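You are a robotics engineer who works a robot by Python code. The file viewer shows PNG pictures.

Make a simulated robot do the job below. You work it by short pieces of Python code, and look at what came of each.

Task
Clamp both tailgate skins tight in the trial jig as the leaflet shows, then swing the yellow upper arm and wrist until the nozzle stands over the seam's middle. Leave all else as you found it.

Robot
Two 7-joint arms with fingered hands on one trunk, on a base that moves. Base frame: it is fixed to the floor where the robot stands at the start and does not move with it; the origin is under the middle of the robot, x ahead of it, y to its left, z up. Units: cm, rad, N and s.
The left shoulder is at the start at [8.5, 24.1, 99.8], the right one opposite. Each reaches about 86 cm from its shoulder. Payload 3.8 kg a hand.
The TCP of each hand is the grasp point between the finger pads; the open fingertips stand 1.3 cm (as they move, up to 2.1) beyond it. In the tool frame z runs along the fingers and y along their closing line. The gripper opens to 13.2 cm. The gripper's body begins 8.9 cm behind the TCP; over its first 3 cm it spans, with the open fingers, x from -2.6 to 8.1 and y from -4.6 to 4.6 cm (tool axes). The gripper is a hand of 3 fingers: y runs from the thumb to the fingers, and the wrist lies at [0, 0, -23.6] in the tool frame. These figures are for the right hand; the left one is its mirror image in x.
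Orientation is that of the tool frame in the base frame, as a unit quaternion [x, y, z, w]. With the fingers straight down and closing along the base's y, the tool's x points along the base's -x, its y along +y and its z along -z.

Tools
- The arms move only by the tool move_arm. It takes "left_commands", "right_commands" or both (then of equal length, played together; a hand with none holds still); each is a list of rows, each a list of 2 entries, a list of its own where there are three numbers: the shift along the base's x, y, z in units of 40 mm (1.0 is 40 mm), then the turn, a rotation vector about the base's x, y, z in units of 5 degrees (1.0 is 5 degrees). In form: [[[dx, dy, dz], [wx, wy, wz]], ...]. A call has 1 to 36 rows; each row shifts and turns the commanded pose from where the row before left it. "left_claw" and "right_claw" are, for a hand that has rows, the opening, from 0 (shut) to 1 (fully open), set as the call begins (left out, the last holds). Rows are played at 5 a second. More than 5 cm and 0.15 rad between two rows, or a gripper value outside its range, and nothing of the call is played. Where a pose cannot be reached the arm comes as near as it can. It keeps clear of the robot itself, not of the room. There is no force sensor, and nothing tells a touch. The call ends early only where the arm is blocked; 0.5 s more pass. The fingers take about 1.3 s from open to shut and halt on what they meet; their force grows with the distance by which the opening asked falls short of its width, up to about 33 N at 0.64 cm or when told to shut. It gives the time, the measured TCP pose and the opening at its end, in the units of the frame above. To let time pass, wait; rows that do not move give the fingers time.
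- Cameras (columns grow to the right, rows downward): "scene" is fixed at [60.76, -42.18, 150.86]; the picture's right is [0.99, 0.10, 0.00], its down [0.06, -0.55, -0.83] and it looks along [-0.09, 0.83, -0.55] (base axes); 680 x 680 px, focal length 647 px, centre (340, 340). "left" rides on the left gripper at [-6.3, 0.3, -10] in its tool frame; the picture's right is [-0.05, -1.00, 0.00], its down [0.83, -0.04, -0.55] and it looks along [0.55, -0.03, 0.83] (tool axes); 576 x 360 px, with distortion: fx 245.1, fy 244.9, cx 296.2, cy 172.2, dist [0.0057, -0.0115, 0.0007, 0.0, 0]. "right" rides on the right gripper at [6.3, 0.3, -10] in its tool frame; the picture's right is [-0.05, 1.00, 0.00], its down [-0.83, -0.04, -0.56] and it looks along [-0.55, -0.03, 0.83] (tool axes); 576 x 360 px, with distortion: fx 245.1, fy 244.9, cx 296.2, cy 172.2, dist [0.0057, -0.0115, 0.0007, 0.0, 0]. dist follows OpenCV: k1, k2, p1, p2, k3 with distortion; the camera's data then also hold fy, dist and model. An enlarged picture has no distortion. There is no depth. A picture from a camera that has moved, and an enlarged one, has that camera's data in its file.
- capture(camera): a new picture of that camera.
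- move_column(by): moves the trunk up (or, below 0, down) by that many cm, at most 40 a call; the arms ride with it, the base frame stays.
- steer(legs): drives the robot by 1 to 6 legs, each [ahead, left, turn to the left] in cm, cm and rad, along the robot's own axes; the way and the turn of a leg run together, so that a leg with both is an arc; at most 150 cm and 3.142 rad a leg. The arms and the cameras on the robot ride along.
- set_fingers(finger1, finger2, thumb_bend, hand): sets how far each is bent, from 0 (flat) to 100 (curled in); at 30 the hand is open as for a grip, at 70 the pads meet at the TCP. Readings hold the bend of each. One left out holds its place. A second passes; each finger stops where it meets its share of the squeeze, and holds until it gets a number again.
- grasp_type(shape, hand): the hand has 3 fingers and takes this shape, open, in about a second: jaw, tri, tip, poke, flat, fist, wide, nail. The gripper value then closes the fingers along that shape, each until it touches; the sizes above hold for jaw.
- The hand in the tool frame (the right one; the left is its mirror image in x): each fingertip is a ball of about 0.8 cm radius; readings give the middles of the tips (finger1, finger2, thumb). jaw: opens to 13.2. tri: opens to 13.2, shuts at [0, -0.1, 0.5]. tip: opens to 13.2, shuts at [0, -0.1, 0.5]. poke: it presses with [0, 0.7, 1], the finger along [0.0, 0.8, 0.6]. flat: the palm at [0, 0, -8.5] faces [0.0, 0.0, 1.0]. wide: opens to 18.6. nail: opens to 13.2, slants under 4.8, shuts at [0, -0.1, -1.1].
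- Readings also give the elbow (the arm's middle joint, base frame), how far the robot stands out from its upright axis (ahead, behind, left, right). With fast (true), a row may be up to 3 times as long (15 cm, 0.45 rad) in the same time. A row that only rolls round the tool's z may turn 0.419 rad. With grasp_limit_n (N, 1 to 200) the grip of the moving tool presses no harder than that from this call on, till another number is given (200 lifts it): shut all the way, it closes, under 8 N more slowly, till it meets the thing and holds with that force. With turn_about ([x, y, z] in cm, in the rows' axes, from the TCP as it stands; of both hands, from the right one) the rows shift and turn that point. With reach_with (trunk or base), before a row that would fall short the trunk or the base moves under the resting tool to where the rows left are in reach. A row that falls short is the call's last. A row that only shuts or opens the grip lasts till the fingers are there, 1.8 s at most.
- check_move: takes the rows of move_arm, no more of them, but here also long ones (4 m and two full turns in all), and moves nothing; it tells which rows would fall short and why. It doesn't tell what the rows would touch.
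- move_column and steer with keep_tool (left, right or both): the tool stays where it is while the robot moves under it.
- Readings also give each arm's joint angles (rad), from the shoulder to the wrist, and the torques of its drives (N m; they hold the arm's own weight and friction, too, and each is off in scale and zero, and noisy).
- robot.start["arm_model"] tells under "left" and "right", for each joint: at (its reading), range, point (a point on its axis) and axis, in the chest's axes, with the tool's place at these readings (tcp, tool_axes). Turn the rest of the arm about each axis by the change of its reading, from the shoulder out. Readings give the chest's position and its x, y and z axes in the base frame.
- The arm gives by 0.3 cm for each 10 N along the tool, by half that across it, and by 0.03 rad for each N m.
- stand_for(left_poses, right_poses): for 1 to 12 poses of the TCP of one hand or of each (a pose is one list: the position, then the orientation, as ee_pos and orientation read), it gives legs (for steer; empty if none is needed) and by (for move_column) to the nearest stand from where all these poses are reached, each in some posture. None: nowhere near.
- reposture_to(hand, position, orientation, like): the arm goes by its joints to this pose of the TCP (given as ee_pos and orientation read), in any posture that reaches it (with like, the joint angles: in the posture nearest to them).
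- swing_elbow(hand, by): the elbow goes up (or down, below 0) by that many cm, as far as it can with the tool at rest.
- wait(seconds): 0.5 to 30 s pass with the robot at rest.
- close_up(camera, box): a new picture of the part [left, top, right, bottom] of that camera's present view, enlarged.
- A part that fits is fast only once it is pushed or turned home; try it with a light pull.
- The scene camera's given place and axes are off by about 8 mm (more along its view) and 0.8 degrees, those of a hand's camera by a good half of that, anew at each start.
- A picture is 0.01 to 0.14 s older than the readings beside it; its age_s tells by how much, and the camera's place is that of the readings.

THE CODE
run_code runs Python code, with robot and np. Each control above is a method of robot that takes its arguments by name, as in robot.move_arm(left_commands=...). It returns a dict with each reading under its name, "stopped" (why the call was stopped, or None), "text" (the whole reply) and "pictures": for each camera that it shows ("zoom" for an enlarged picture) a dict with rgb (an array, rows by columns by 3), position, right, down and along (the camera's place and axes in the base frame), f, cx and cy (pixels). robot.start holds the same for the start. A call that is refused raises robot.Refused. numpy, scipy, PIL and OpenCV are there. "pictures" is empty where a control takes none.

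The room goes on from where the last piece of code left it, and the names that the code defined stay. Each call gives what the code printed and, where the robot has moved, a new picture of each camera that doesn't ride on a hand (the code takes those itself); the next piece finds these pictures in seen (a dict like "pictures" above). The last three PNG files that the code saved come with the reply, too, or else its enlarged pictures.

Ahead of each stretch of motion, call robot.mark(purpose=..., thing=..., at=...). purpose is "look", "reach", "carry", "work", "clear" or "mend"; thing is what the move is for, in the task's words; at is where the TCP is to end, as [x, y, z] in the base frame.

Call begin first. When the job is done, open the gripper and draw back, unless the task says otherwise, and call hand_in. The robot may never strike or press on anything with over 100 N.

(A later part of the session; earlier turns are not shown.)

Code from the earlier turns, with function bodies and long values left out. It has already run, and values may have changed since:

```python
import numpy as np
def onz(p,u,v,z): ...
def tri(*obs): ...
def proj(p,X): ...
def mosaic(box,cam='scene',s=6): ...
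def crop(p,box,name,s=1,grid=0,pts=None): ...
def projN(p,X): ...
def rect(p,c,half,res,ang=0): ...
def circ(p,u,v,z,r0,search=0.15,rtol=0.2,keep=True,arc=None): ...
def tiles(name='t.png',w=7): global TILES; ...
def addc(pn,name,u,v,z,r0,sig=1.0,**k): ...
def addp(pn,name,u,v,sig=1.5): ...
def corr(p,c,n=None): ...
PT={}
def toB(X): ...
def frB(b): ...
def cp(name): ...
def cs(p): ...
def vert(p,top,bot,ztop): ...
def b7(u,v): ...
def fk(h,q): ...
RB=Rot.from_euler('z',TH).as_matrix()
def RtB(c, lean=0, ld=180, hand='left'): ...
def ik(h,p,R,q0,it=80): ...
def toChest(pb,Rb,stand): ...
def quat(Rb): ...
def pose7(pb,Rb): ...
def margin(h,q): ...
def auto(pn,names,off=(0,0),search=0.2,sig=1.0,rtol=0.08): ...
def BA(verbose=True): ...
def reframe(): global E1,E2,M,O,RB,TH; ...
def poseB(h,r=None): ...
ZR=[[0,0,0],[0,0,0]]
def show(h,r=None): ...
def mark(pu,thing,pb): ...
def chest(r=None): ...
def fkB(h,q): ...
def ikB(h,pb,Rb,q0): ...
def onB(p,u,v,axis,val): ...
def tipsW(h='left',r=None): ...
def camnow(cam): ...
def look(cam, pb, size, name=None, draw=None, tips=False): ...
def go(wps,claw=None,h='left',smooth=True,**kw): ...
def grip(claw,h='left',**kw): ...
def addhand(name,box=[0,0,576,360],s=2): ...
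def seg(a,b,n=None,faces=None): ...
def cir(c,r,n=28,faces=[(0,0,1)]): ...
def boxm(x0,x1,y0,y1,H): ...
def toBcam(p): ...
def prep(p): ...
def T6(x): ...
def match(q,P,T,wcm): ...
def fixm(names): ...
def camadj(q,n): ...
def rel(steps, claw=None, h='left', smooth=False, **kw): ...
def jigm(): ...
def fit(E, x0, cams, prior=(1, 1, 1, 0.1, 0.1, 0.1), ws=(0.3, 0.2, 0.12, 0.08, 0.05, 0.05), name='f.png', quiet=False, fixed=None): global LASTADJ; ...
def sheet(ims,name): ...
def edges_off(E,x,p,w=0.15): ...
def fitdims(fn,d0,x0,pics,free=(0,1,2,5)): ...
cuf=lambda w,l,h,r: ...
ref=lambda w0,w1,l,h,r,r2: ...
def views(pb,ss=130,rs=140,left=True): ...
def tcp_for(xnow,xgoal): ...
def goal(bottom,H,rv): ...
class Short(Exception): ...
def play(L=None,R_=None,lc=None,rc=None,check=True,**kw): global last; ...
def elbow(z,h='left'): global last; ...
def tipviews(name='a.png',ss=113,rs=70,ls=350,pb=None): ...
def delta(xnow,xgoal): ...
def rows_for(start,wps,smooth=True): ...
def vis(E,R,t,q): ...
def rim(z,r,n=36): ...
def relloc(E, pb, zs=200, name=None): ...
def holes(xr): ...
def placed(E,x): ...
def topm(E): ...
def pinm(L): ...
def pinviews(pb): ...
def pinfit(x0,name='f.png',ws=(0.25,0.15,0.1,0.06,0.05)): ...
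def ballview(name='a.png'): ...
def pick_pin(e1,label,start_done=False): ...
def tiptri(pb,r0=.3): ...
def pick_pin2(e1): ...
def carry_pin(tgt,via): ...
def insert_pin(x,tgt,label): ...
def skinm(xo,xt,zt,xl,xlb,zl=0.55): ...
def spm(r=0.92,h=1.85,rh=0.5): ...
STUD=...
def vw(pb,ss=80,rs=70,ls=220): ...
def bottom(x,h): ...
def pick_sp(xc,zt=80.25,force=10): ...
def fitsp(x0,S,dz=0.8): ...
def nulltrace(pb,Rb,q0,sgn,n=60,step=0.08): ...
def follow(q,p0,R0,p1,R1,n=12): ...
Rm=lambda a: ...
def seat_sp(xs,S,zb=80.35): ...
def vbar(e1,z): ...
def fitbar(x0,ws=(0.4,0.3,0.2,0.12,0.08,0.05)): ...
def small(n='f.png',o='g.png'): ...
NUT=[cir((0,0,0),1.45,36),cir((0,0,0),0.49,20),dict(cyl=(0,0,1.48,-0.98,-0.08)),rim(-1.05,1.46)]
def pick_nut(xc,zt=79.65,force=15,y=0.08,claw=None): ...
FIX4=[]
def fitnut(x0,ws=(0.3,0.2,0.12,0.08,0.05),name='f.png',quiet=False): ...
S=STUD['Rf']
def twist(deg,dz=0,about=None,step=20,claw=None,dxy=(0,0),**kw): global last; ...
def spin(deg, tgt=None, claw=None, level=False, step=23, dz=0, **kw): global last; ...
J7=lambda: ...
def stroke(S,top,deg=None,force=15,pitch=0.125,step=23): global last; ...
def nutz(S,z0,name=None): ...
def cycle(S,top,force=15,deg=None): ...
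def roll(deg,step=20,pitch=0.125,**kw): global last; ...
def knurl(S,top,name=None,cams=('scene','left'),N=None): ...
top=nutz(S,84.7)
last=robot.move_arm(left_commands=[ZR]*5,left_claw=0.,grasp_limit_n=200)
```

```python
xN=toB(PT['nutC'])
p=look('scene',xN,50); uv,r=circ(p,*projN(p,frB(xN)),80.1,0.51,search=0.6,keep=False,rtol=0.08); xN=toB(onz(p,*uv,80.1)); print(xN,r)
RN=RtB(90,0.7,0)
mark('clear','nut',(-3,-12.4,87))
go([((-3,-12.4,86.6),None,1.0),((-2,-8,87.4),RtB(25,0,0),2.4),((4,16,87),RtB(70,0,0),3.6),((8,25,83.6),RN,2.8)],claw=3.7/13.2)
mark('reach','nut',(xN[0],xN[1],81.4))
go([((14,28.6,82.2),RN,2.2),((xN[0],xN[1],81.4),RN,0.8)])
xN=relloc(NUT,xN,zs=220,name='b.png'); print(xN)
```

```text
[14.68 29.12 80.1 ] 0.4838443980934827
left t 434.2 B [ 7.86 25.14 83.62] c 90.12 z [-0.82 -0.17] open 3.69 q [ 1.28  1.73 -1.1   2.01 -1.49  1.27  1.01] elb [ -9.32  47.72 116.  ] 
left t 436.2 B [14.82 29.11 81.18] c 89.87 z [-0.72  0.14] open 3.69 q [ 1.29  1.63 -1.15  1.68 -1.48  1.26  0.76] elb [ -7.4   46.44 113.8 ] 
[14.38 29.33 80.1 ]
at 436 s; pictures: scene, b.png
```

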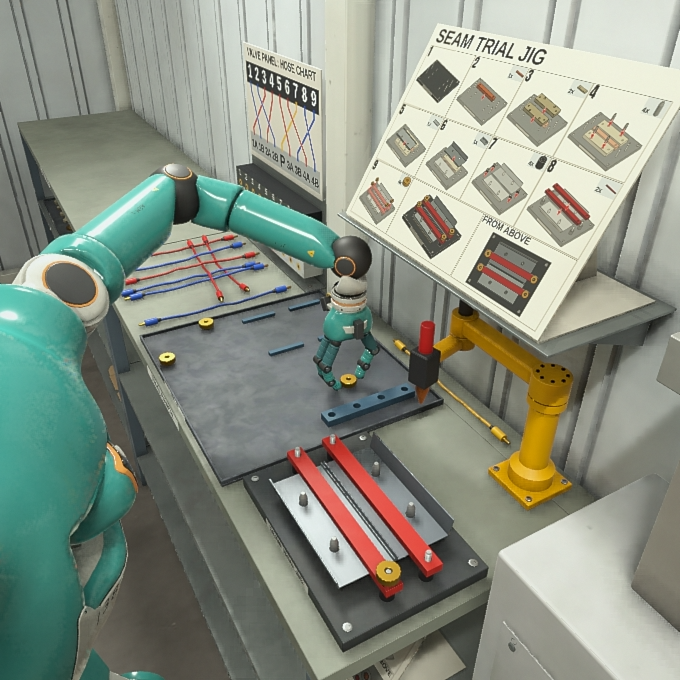

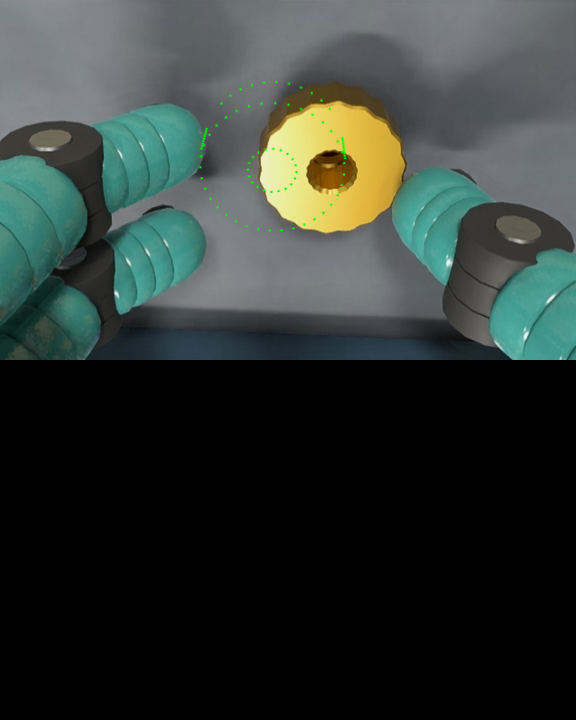

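```python
xN=relloc(NUT,np.array([15.55,29.32,80.1]),zs=220,name='b.png'); print(xN)
assert np.linalg.norm(xN[:2]-[15.51,29.3])<0.35
p,R=poseB('left'); tgt=np.array([xN[0],xN[1],79.65])-R@np.array([0,0.08,0.5]); d=tgt-p
mark('reach','nut',tgt)
rel([((d[0],d[1],0),None,0.4),((0,0,d[2]),None,0.3)])
print('tipsB',[toB(t) for t in tipsW()])
grip(0,grasp_limit_n=15)
x0=np.array([xN[0],xN[1],80.08,0,0,0])
V=[(look('scene',x0[:3]-[0,0,.5],70),'s'),(look('left',x0[:3]-[0,0,.5],220),'l')]
xn=fit(NUT,x0,V,prior=(1,1,.1,.05,.05,1e-4),fixed=[],ws=(0.3,0.2,0.1,0.06),name='a.png')
p,R=poseB('left'); print('in tool',R.T@(xn[:3]-RB.T@LASTADJ[6:9]-p))
```

```text
[15.57 29.37 80.1 ]
left t 437.8 B [15.63 29.3  80.12] c 89.87 z [-0.72  0.14] open 3.69 q [ 1.28  1.61 -1.16  1.64 -1.48  1.25  0.74] elb [ -6.96  46.   113.02] 
tipsB [array([13.04, 30.54, 79.63]), array([13.02, 28.11, 79.58]), array([18.4 , 29.25, 79.65])]
left t 439.3 B [15.63 29.31 80.13] c 89.86 z [-0.77  0.24] open 2.15 q [ 1.28  1.61 -1.16  1.64 -1.48  1.25  0.74] elb [ -6.96  46.2  113.28] 
tips [[-1.1, 2.02, 0.56], [1.22, 1.87, 0.47], [-0.02, -1.96, 0.47]] [63.0, 64.0, 63.0]
pos [15.448, 29.341, 80.08] rot deg [-0.12 -2.38 -0.  ] rcam [-0.  0. -0.] [0. 0. 0.] lcam [-0.07  0.   -0.04] [ 0.01  0.03 -0.02] n 101 inl 0.85
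in tool [0.02 0.13 0.01]
at 439 s; pictures: scene, b.png, a.png
```

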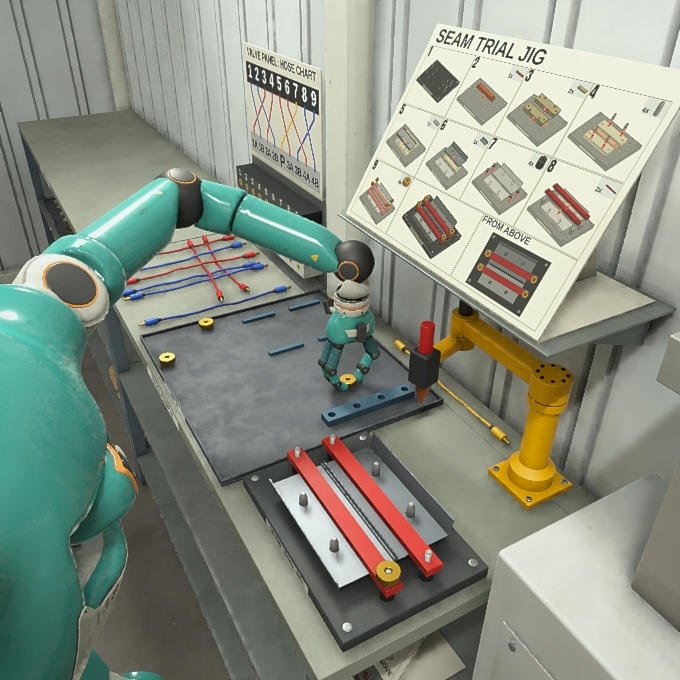

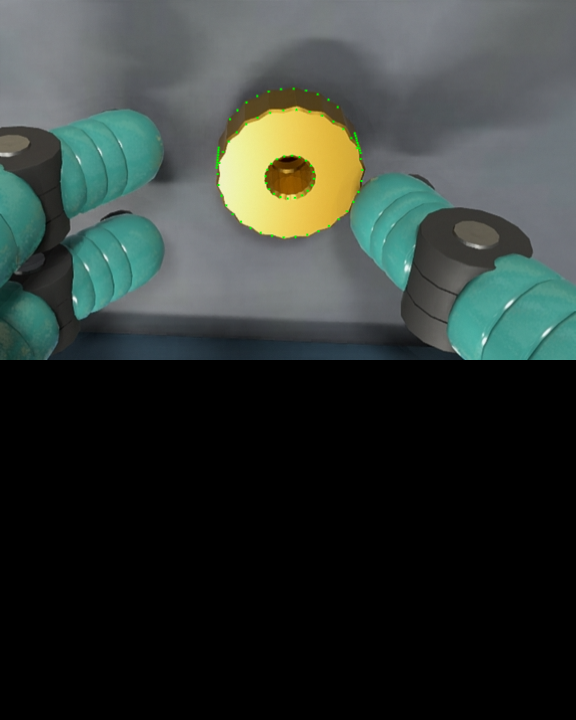

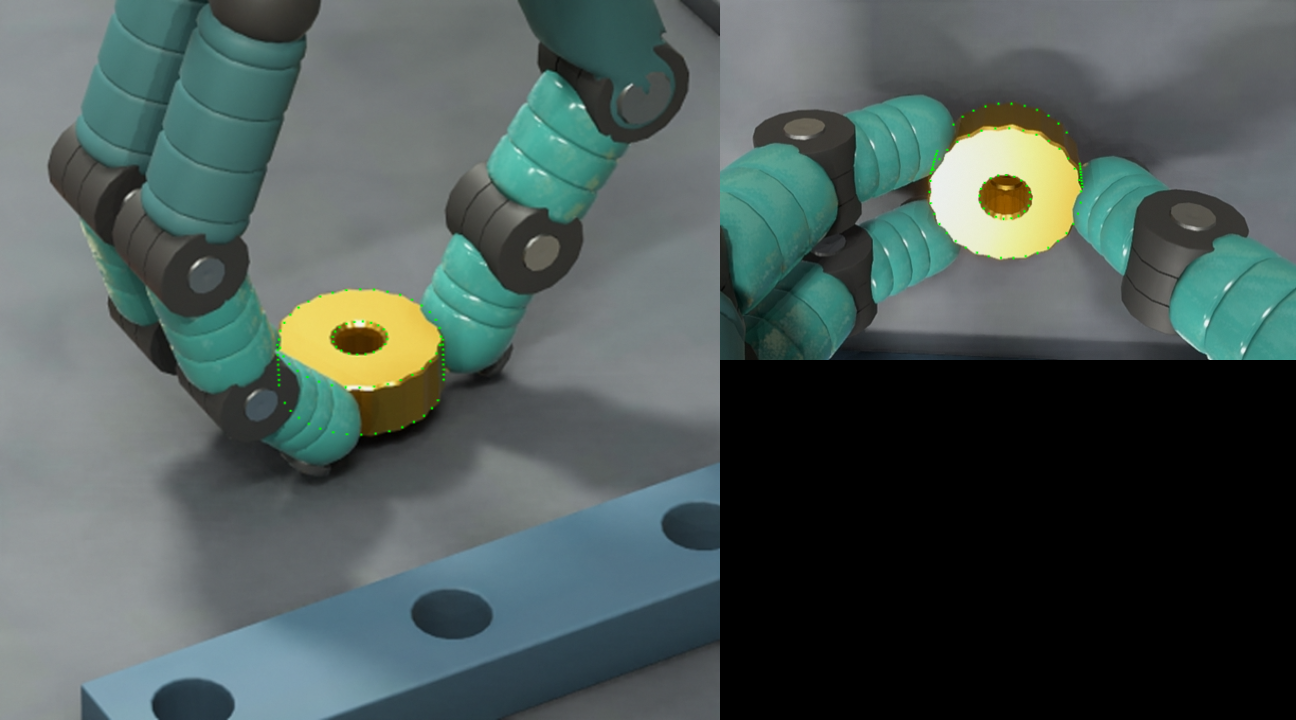

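```python
S=STUD['Rb']; p,R=poseB('left'); rel_t=np.array([0.02,0.13,0.01])
Rg=RtB(159,0,0); pg=np.array([S[0],S[1],86.7])-Rg@rel_t
mark('carry','nut',pg)
go([(p+[0,0,0.9],None,0.45),(p+[-1.2,-0.3,2.2],None,1.0),((8.5,25.5,83.4),RtB(100,0,0),2.5),((4,17,87.3),RtB(115,0,0),3.0),((3,3,87.4),RtB(145,0,0),3.3),(pg+[0,3,0.7],Rg,3.2),(pg+[0,0.3,0.3],Rg,1.3),(pg,Rg,0.4)])
xn=fitnut(np.array([S[0],S[1],86.7,0,0,0]),ws=(0.4,0.3,0.2,0.12,0.08,0.05)); print(bottom(xn,1.6))
look('right',(S[0],S[1],85),45,'a.png')
```

```text
left t 444.9 B [  3.04 -12.5   86.84] c 158.89 z [0. 0.] open 2.17 q [ 1.79  0.69 -1.2   1.57 -1.64  1.61  2.85] elb [  2.27  17.56 109.23] 
pos [2.858, -12.566, 86.531] rot deg [-8.96 -5.57  0.  ] rcam [ 0.01 -0.01 -0.05] [-0.08 -0.02 -0.01] lcam [ 0.01  0.03 -0.03] [ 0.01 -0.03  0.02] n 422 inl 0.91
[  3.01 -12.81  84.96]
at 445 s; pictures: scene, f.png, a.png
```

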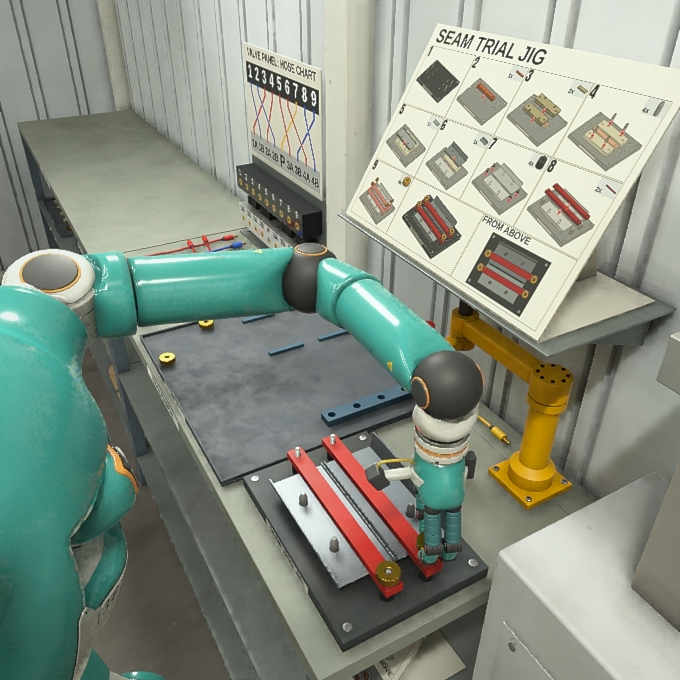

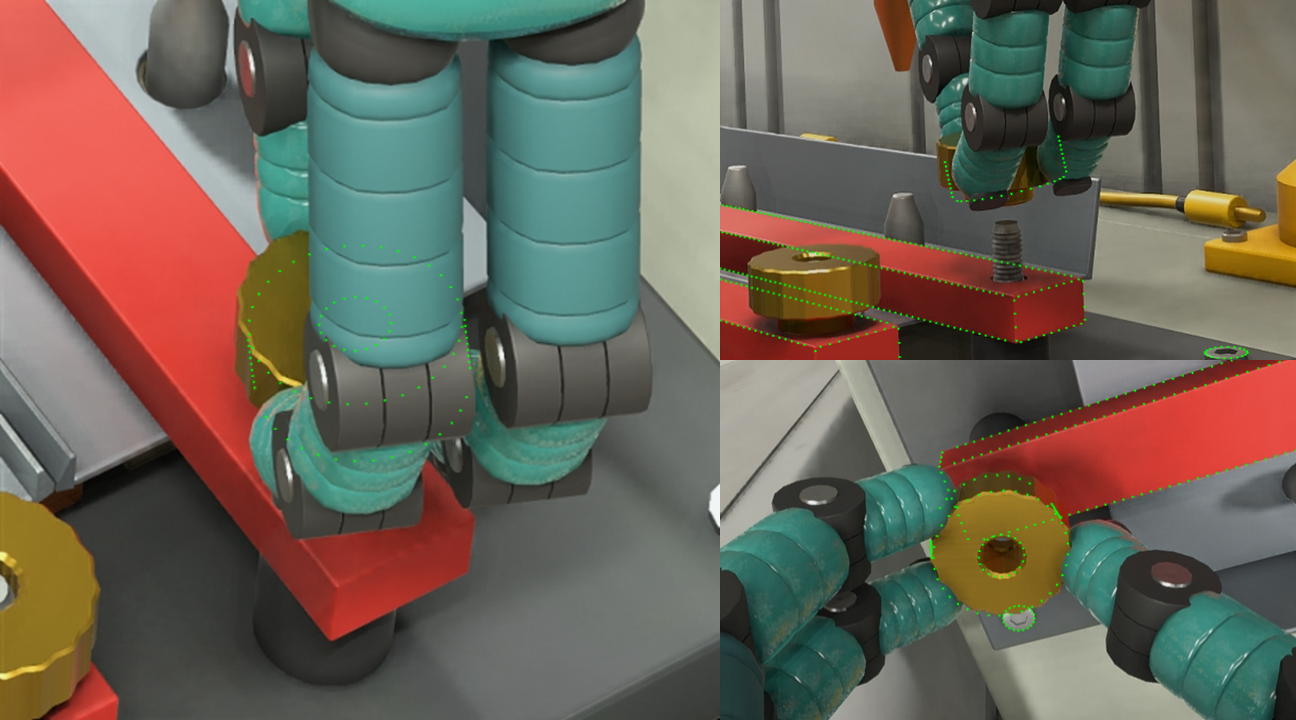

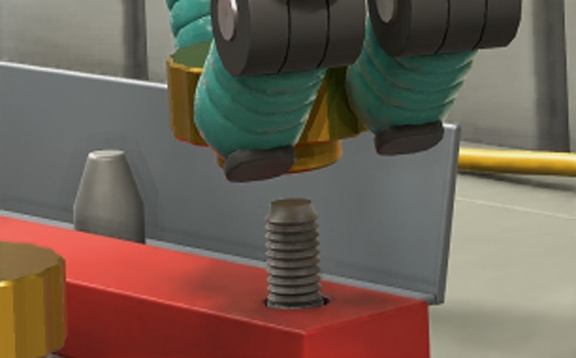

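```python
def fitheld(rel_t,name='f.png'):
    p,R=poseB('left'); x0=np.r_[p+R@rel_t,0,0,0]
    pb=(x0[0],x0[1],x0[2]-1.0); V=vw(pb,ss=80,rs=80 if x0[1]<0 else 55,ls=260)
    x=fit(NUT,x0,V,prior=(.3,.3,.03,.005,.005,1e-4),fixed=FIX4,ws=(0.25,0.2,0.12,0.08,0.05),name=name); return x
xn=fitheld(rel_t); print(bottom(xn,1.6))
```

```text
pos [2.73, -12.502, 86.758] rot deg [ 0.19 -0.56  0.  ] rcam [-0.02 -0.03 -0.03] [-0.08 -0.   -0.01] lcam [ 0.02  0.03 -0.08] [ 0.01 -0.07 -0.01] n 438 inl 0.92
[  2.75 -12.5   85.16]
at 445 s; pictures: f.png
```

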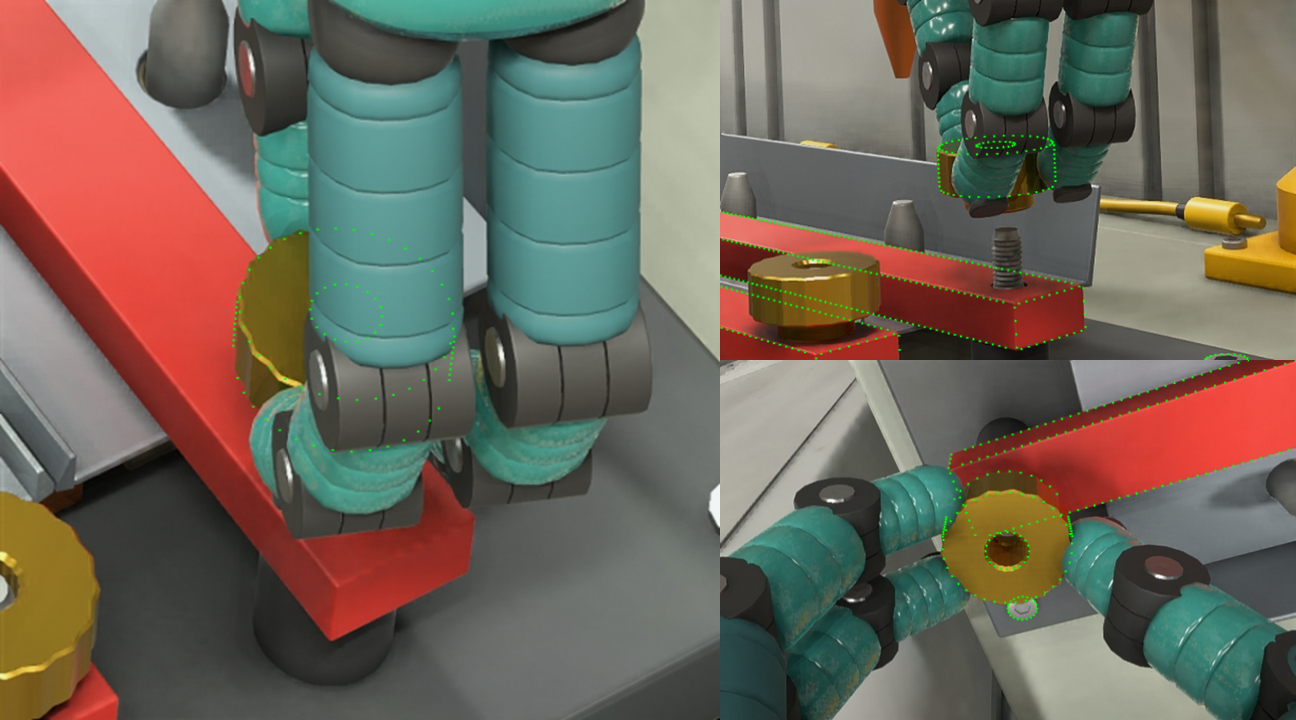

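```python
def relt(x): p,R=poseB('left'); return R.T@(x[:3]-p)
def place_nut(xn,S):
    mark('carry','nut',(S[0],S[1],85.15))
    for it in range(2):
        e=S[:2]-bottom(xn,1.6)[:2]
        if np.linalg.norm(e)<0.1 and xn[2]<86.6: break
        rt=relt(xn); rel([(np.r_[e,86.35-xn[2]],None,0.22)]); xn=fitheld(rt); print('bottom',bottom(xn,1.6))
    e=S[:2]-bottom(xn,1.6)[:2]; assert np.linalg.norm(e)<0.16
    rt=relt(xn); t0=np.array(last['left_joint torques'])
    rel([(np.r_[e*0.8,85.85-xn[2]],None,0.17),((0,0,-0.72),None,0.18)])
    print('dtq',np.array(last['left_joint torques'])-t0)
    p,R=poseB('left'); x0=np.r_[S[:2],(p+R@rt)[2],0,0,0]
    V=vw((S[0],S[1],x0[2]-1),ss=80,rs=80 if S[1]<0 else 55,ls=260)
    return fit(NUT,x0,V,prior=(.05,.05,.2,.01,.01,1e-4),fixed=FIX4,ws=(0.25,0.2,0.12,0.08,0.05))
xn=place_nut(xn,S)
look('right',(S[0],S[1],84.6),45,'a.png')
```

```text
left t 445.8 B [  3.22 -12.38  86.44] c 159.00 z [0. 0.] open 2.17 q [ 1.78  0.68 -1.2   1.56 -1.65  1.6   2.84] elb [  1.94  17.5  108.84] 
pos [3.023, -12.532, 86.278] rot deg [ 0.11 -0.36  0.  ] rcam [ 0.01 -0.01 -0.04] [-0.11 -0.03  0.  ] lcam [ 0.    0.01 -0.11] [ 0.02 -0.03  0.  ] n 463 inl 0.93
bottom [  3.03 -12.53  84.68]
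left t 447.4 B [  3.21 -12.34  85.21] c 158.89 z [-0.05 -0.1 ] open 2.21 q [ 1.76  0.68 -1.21  1.56 -1.67  1.59  2.84] elb [  2.16  17.75 108.56] 
dtq [-1.21  1.84 -0.69  0.07 -0.23  0.43 -0.03]
pos [2.987, -12.497, 85.178] rot deg [-0.44 -0.67 -0.  ] rcam [ 0.04  0.02 -0.03] [-0.1   0.01 -0.01] lcam [-0.08 -0.07 -0.02] [-0.06 -0.06  0.03] n 470 inl 0.93
at 447 s; pictures: scene, f.png, a.png
```

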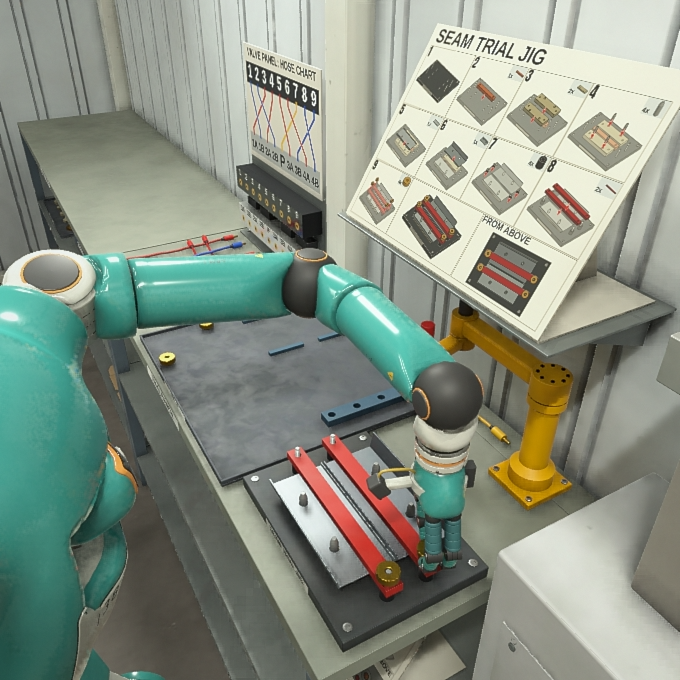

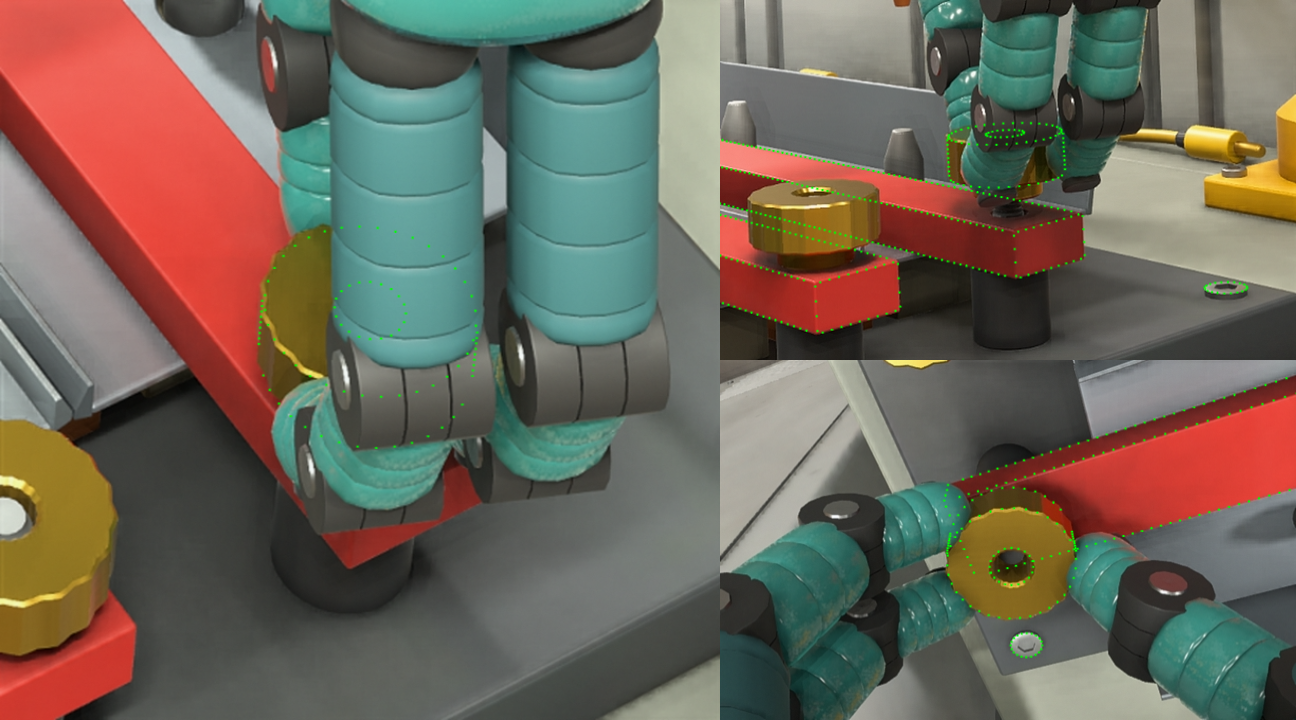

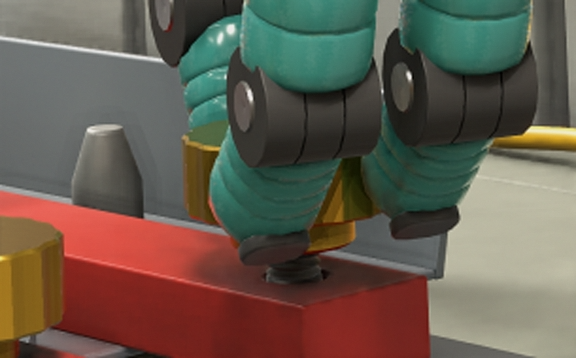

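```python
def first_turn(S,xn):
    p,R=poseB('left'); ab=(S-p-RB.T@LASTADJ[6:9]*0.5)[:2]; print('about',ab)
    mark('work','nut',(S[0],S[1],85.05))
    twist(-np.degrees(J7()+2.82),dz=-0.24,about=ab,step=18)
    return nutz(S,xn[2]-0.12,'b.png')
top=first_turn(S,xn)
look('right',(S[0],S[1],84.6),45,'a.png')
```

```text
about [-0.15 -0.14]
left t 451.8 B [  3.12 -12.21  85.12] c -165.26 z [ 0.19 -0.27] open 2.22 q [ 1.83  0.7  -1.31  1.57 -1.6   1.51 -2.81] elb [  2.25  17.68 110.32] 
tq [14.24, 2.63, 5.27, 0.77, 0.65, 0.14, 0.03] tips [[-1.22, 1.88, 0.51], [1.12, 1.7, 0.51], [-0.07, -1.9, 0.42]]
NUT top 85.108 [  2.98 -12.48]
at 452 s; pictures: scene, b.png, a.png
```

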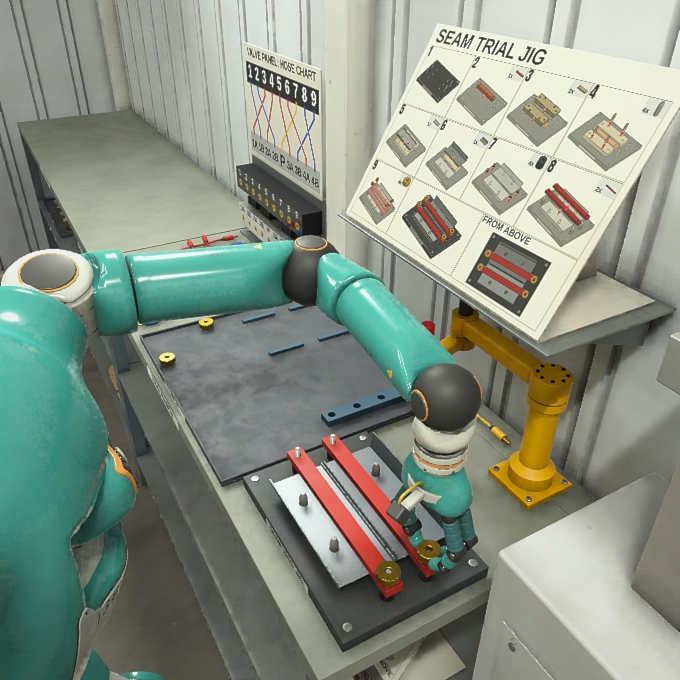

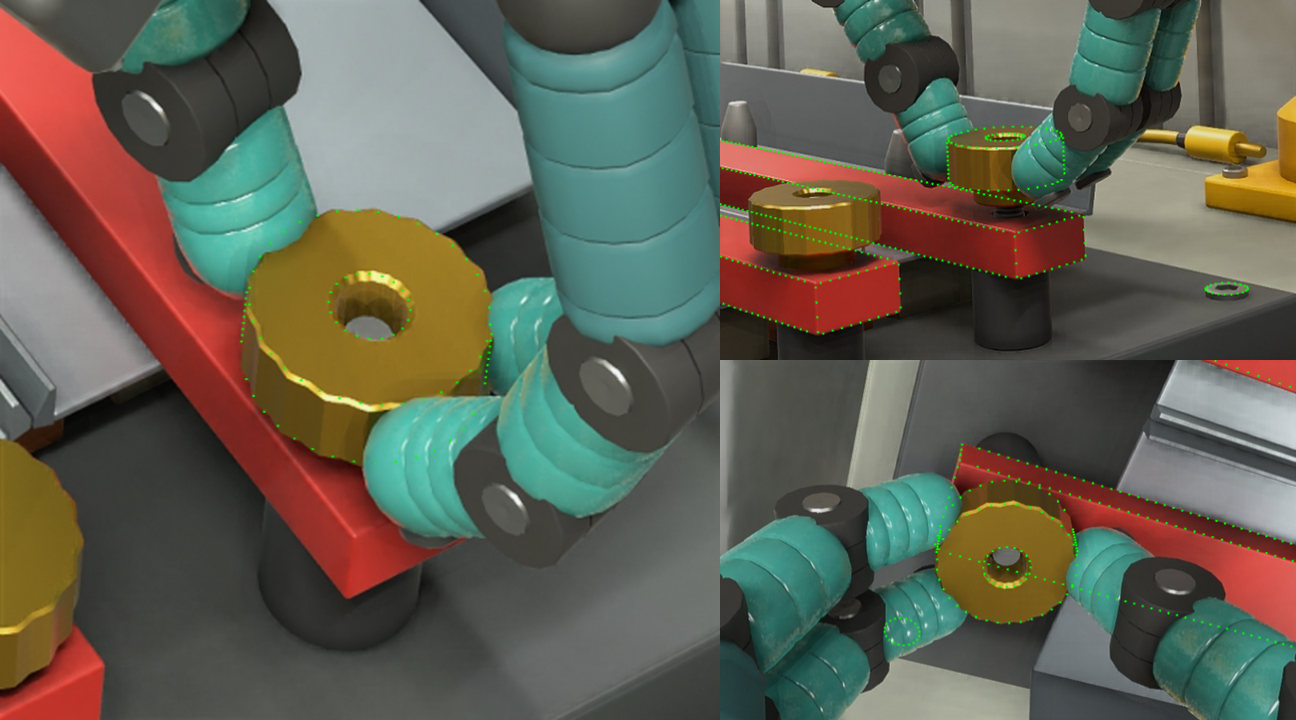

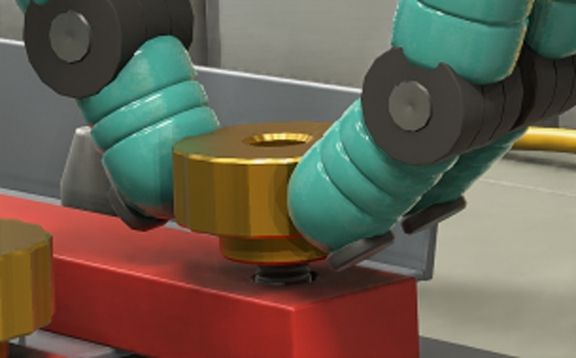

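```python
def cycle(S,top,force=15,deg=None,j7=2.85):
    grip(3.65/13.2)
    spin(np.degrees(j7-J7()),tgt=(S[0],S[1],top+0.14),level=True)
    stroke(S,top+0.03,force=force,deg=deg)
    return nutz(S,top-0.1,'b.png')
for i in range(3):
    t_=cycle(S,top); assert 0.07<top-t_<0.16; top=t_
knurl(S,top,N=18)
look('right',(0,S[1],84.0),90,'a.png')
```

```text
left t 452.9 B [  3.01 -12.22  84.88] c -164.90 z [0.02 0.11] open 3.72 q [ 1.83  0.7  -1.31  1.58 -1.6   1.51 -2.8 ] elb [  2.19  17.77 110.42] 
tips [[-1.2, 2.59, 0.48], [1.2, 2.72, 0.49], [-0.01, -2.69, 0.4]] [59.0, 59.0, 59.0]
left t 456.5 B [  3.12 -12.63  85.42] c 158.88 z [0.31 0.1 ] open 3.72 q [ 1.78  0.68 -1.23  1.56 -1.66  1.58  2.85] elb [  2.23  17.3  108.7 ] 
   tq [15.99, 4.49, 6.62, 0.23, 0.03, 0.15, 0.03] tips [[-1.2, 2.59, 0.48], [1.2, 2.72, 0.49], [-0.01, -2.69, 0.4]]
left t 457.4 B [  3.   -12.42  85.12] c 158.77 z [0. 0.] open 2.68 q [ 1.78  0.68 -1.23  1.57 -1.66  1.58  2.85] elb [  2.21  17.24 108.75] 
   tips [[-1.24, 1.82, 0.48], [1.16, 1.94, 0.59], [0.05, -2.42, 0.47]]
left t 461.2 B [  3.11 -12.4   85.05] c -167.92 z [-0.04 -0.22] open 2.23 q [ 1.84  0.7  -1.32  1.57 -1.6   1.51 -2.86] elb [  2.12  17.72 110.48] 
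   tq [15.96, 2.75, 6.98, 0.32, 0.73, 0.49, 0.03] tips [[-1.18, 1.7, 0.51], [1.15, 1.58, 0.44], [-0.01, -2.15, 0.31]]
NUT top 85.001 [  2.97 -12.47]
left t 462.3 B [  2.92 -12.43  84.99] c -167.67 z [-0.2   0.16] open 3.72 q [ 1.83  0.7  -1.32  1.57 -1.59  1.51 -2.85] elb [  2.12  17.72 110.48] 
tips [[-1.22, 2.64, 0.52], [1.23, 2.7, 0.54], [-0.04, -2.79, 0.35]] [59.0, 59.0, 58.0]
left t 466.0 B [  2.96 -12.4   85.38] c 159.45 z [-0.01 -0.51] open 3.68 q [ 1.77  0.68 -1.22  1.57 -1.66  1.58  2.86] elb [  2.32  17.68 108.87] 
   tq [16.18, 4.14, 6.9, 0.3, 0.11, 0.14, 0.09] tips [[-1.2, 2.77, 0.6], [1.23, 2.7, 0.54], [0.0, -2.76, 0.37]]
left t 466.9 B [  3.03 -12.37  84.99] c 159.23 z [ 0.1  -0.31] open 2.07 q [ 1.77  0.68 -1.22  1.57 -1.66  1.58  2.85] elb [  1.84  17.45 108.55] 
   tips [[-1.23, 1.88, 0.57], [1.18, 1.74, 0.57], [-0.02, -2.4, 0.49]]
left t 470.5 B [  3.04 -12.43  84.85] c -168.03 z [ 0.18 -0.27] open 1.99 q [ 1.82  0.7  -1.31  1.57 -1.61  1.51 -2.86] elb [  1.96  17.38 110.58] 
   tq [17.08, 4.09, 7.13, -1.12, -0.39, -0.15, 0.08] tips [[-1.21, 1.75, 0.43], [1.17, 1.73, 0.55], [0.0, -2.13, 0.41]]
NUT top 84.889 [  2.98 -12.47]
left t 471.7 B [  3.14 -12.5   84.96] c -167.77 z [ 0.18 -0.27] open 3.82 q [ 1.82  0.7  -1.31  1.56 -1.61  1.51 -2.85] elb [  2.51  17.34 110.57] 
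tips [[-1.17, 2.6, 0.49], [1.22, 2.59, 0.51], [0.03, -2.85, 0.4]] [59.0, 59.0, 58.0]
left t 475.4 B [  3.11 -12.49  84.77] c 159.00 z [0.26 0.25] open 3.76 q [ 1.78  0.67 -1.24  1.56 -1.66  1.57  2.85] elb [  2.16  17.13 108.76] 
   tq [16.83, 4.31, 6.84, -0.31, 0.08, 0.3, 0.06] tips [[-1.16, 2.65, 0.51], [1.22, 2.59, 0.51], [0.03, -2.85, 0.4]]
left t 476.3 B [  2.98 -12.64  85.18] c 159.00 z [0.26 0.25] open 2.37 q [ 1.78  0.68 -1.24  1.56 -1.66  1.58  2.85] elb [  2.05  17.27 109.04] 
   tips [[-1.19, 1.83, 0.61], [1.2, 1.72, 0.67], [0.05, -2.47, 0.32]]
left t 479.9 B [  3.05 -12.52  84.89] c -167.77 z [0.04 0.22] open 2.03 q [ 1.82  0.69 -1.31  1.56 -1.61  1.52 -2.85] elb [  2.05  17.26 110.33] 
   tq [15.91, 2.26, 6.22, 0.28, 0.65, 0.2, 0.05] tips [[-1.21, 1.56, 0.46], [1.2, 1.59, 0.67], [-0.03, -2.24, 0.39]]
NUT top 84.783 [  2.98 -12.47]
knurl [[(18, np.float64(0.104), 15.0)], [(18, np.float64(0.167), 11.7)]]
at 480 s; pictures: scene, b.png, a.png
```

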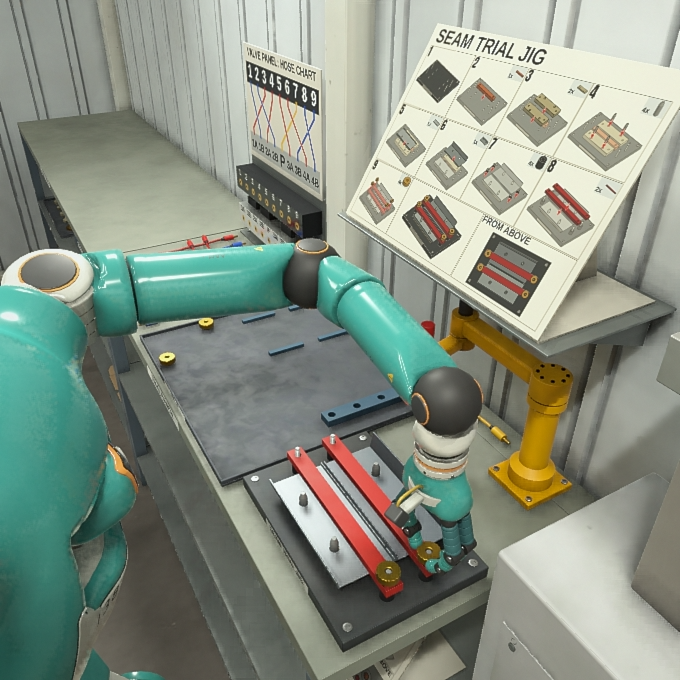

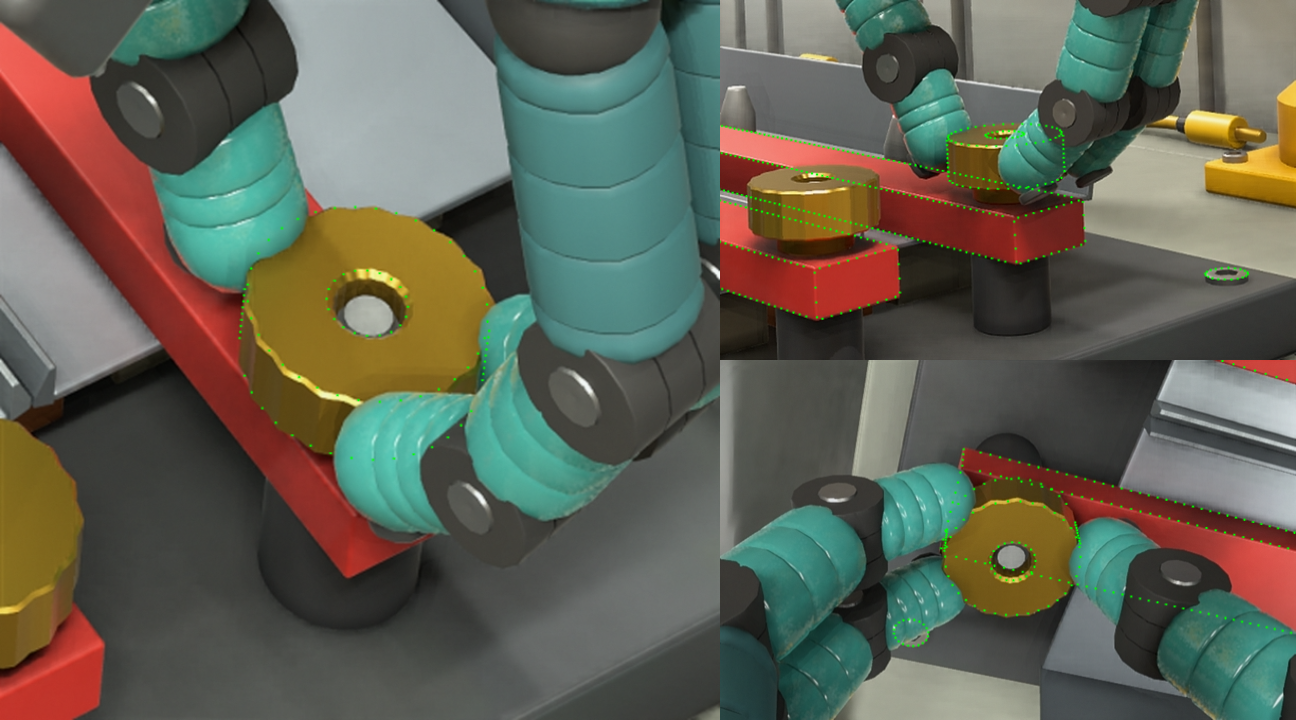

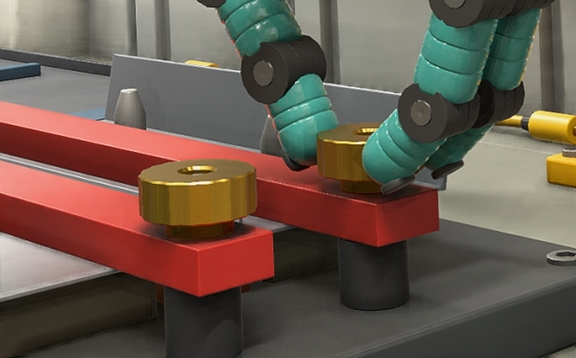

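```python
def cang(): p,R=poseB('left'); return np.degrees(np.arctan2(-R[1,0],-R[0,0]))
def phase(S,top):
    import io,contextlib
    with contextlib.redirect_stdout(io.StringIO()): o=knurl(S,top,N=18,cams=('left',))
    return o[0][0][2]
def finish(S,top,first,nmax=12,step=16):
    cycle(S,top,force=200,deg=-first)
    ph=phase(S,84.72); c=cang(); lag=0
    for i in range(nmax):
        if J7()<-2.85+np.radians(step): break
        roll(-step,step=8); p2=phase(S,84.72); c2=cang(); dc=(c2-c+180)%360-180
        dn=-((ph-p2+2)%20)+2; lag+=dn-dc
        print('   >>> hand %.1f nut %.1f lag %.1f tq7 %.2f'%(dc,dn,lag,last['left_joint torques'][6])); ph,c=p2,c2
        if lag>20: break
    return lag
lag=finish(S,top,170)
look('left',(S[0],S[1],84.2),240,'c.png')
```

```text
left t 481.1 B [  2.81 -12.61  84.84] c -167.67 z [0.07 0.34] open 3.66 q [ 1.82  0.69 -1.31  1.56 -1.61  1.52 -2.85] elb [  2.05  17.26 110.33] 
tips [[-1.23, 2.58, 0.46], [1.14, 2.62, 0.5], [-0.01, -2.81, 0.45]] [59.0, 58.0, 59.0]
left t 484.8 B [  2.93 -12.37  85.08] c 159.11 z [ 0.05 -0.15] open 3.65 q [ 1.78  0.69 -1.23  1.57 -1.65  1.57  2.85] elb [  2.11  17.48 108.87] 
   tq [16.3, 3.79, 6.75, -0.09, 0.06, 0.25, 0.04] tips [[-1.23, 2.58, 0.46], [1.14, 2.62, 0.5], [-0.01, -2.81, 0.45]]
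left t 485.7 B [  3.02 -12.41  84.93] c 158.89 z [-0.05 -0.1 ] open 2.08 q [ 1.78  0.69 -1.24  1.57 -1.65  1.57  2.84] elb [  2.45  17.68 108.76] 
   tips [[-1.3, 1.97, 0.6], [1.16, 1.77, 0.58], [-0.06, -2.2, 0.54]]
left t 487.9 B [  2.96 -12.51  84.82] c -11.26 z [-0.18  0.45] open 2.17 q [ 1.81  0.68 -1.28  1.56 -1.62  1.54 -0.12] elb [  2.27  17.21 109.59] 
   tq [16.72, 5.52, 5.97, -0.31, -0.25, 0.7, 0.05] tips [[-1.27, 1.78, 0.45], [1.2, 1.64, 0.53], [-0.04, -1.9, 0.42]]
NUT top 84.726 [  2.97 -12.48]
left t 488.7 B [  2.93 -12.49  84.82] c -27.10 z [0.31 0.08] open 2.17 q [ 1.81  0.69 -1.29  1.57 -1.63  1.54 -0.39] elb [  2.31  17.31 109.66] 
   tq [16.65, 5.36, 6.08, -1.06, -0.2, 0.84, 0.01] tips [[-1.27, 1.78, 0.45], [1.2, 1.64, 0.53], [-0.04, -1.9, 0.42]]
   >>> hand -15.8 nut -15.2 lag 0.6 tq7 0.01
left t 489.7 B [  2.9  -12.59  84.82] c -43.39 z [0.23 0.11] open 2.17 q [ 1.81  0.69 -1.29  1.57 -1.63  1.53 -0.68] elb [  2.31  17.31 109.66] 
   tq [17.12, 5.7, 6.29, -1.28, -0.68, 0.57, -0.04] tips [[-1.27, 1.78, 0.45], [1.2, 1.64, 0.53], [-0.04, -1.9, 0.42]]
   >>> hand -16.3 nut -15.9 lag 1.0 tq7 -0.04
left t 490.5 B [  2.88 -12.57  84.81] c -58.81 z [0.17 0.32] open 2.17 q [ 1.81  0.69 -1.29  1.56 -1.62  1.53 -0.95] elb [  2.31  17.42 109.83] 
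   tq [17.36, 4.12, 6.52, -1.26, -0.54, 0.22, -0.09] tips [[-1.27, 1.78, 0.45], [1.2, 1.64, 0.53], [-0.04, -1.9, 0.42]]
   >>> hand -15.4 nut -14.5 lag 2.0 tq7 -0.09
left t 491.6 B [  2.88 -12.54  84.81] c -75.15 z [0.06 0.32] open 2.17 q [ 1.82  0.69 -1.32  1.56 -1.61  1.51 -1.24] elb [  2.05  17.25 110.12] 
   tq [17.55, 4.33, 6.67, -1.0, -0.75, 0.2, -0.23] tips [[-1.27, 1.78, 0.45], [1.2, 1.64, 0.53], [-0.04, -1.9, 0.42]]
   >>> hand -16.3 nut -12.8 lag 5.5 tq7 -0.23
left t 492.4 B [  2.89 -12.54  84.82] c -90.49 z [ 0.15 -0.05] open 2.15 q [ 1.82  0.69 -1.32  1.57 -1.61  1.51 -1.5 ] elb [  2.    17.59 110.21] 
   tq [18.31, 4.55, 7.35, -1.15, -0.75, 0.2, -0.36] tips [[-1.25, 1.7, 0.49], [1.2, 1.64, 0.53], [-0.04, -1.9, 0.42]]
   >>> hand -15.3 nut -10.2 lag 10.6 tq7 -0.36
left t 493.4 B [  3.   -12.34  84.67] c -106.78 z [-0.07 -0.15] open 2.15 q [ 1.82  0.7  -1.32  1.57 -1.61  1.51 -1.79] elb [  2.14  17.35 110.39] 
   tq [16.49, 3.03, 7.44, -0.38, -0.35, -0.86, -0.18] tips [[-1.26, 1.74, 0.47], [1.13, 1.64, 0.4], [-0.04, -1.9, 0.42]]
   >>> hand -16.3 nut -6.9 lag 20.0 tq7 -0.18
at 493 s; pictures: scene, b.png, c.png
```

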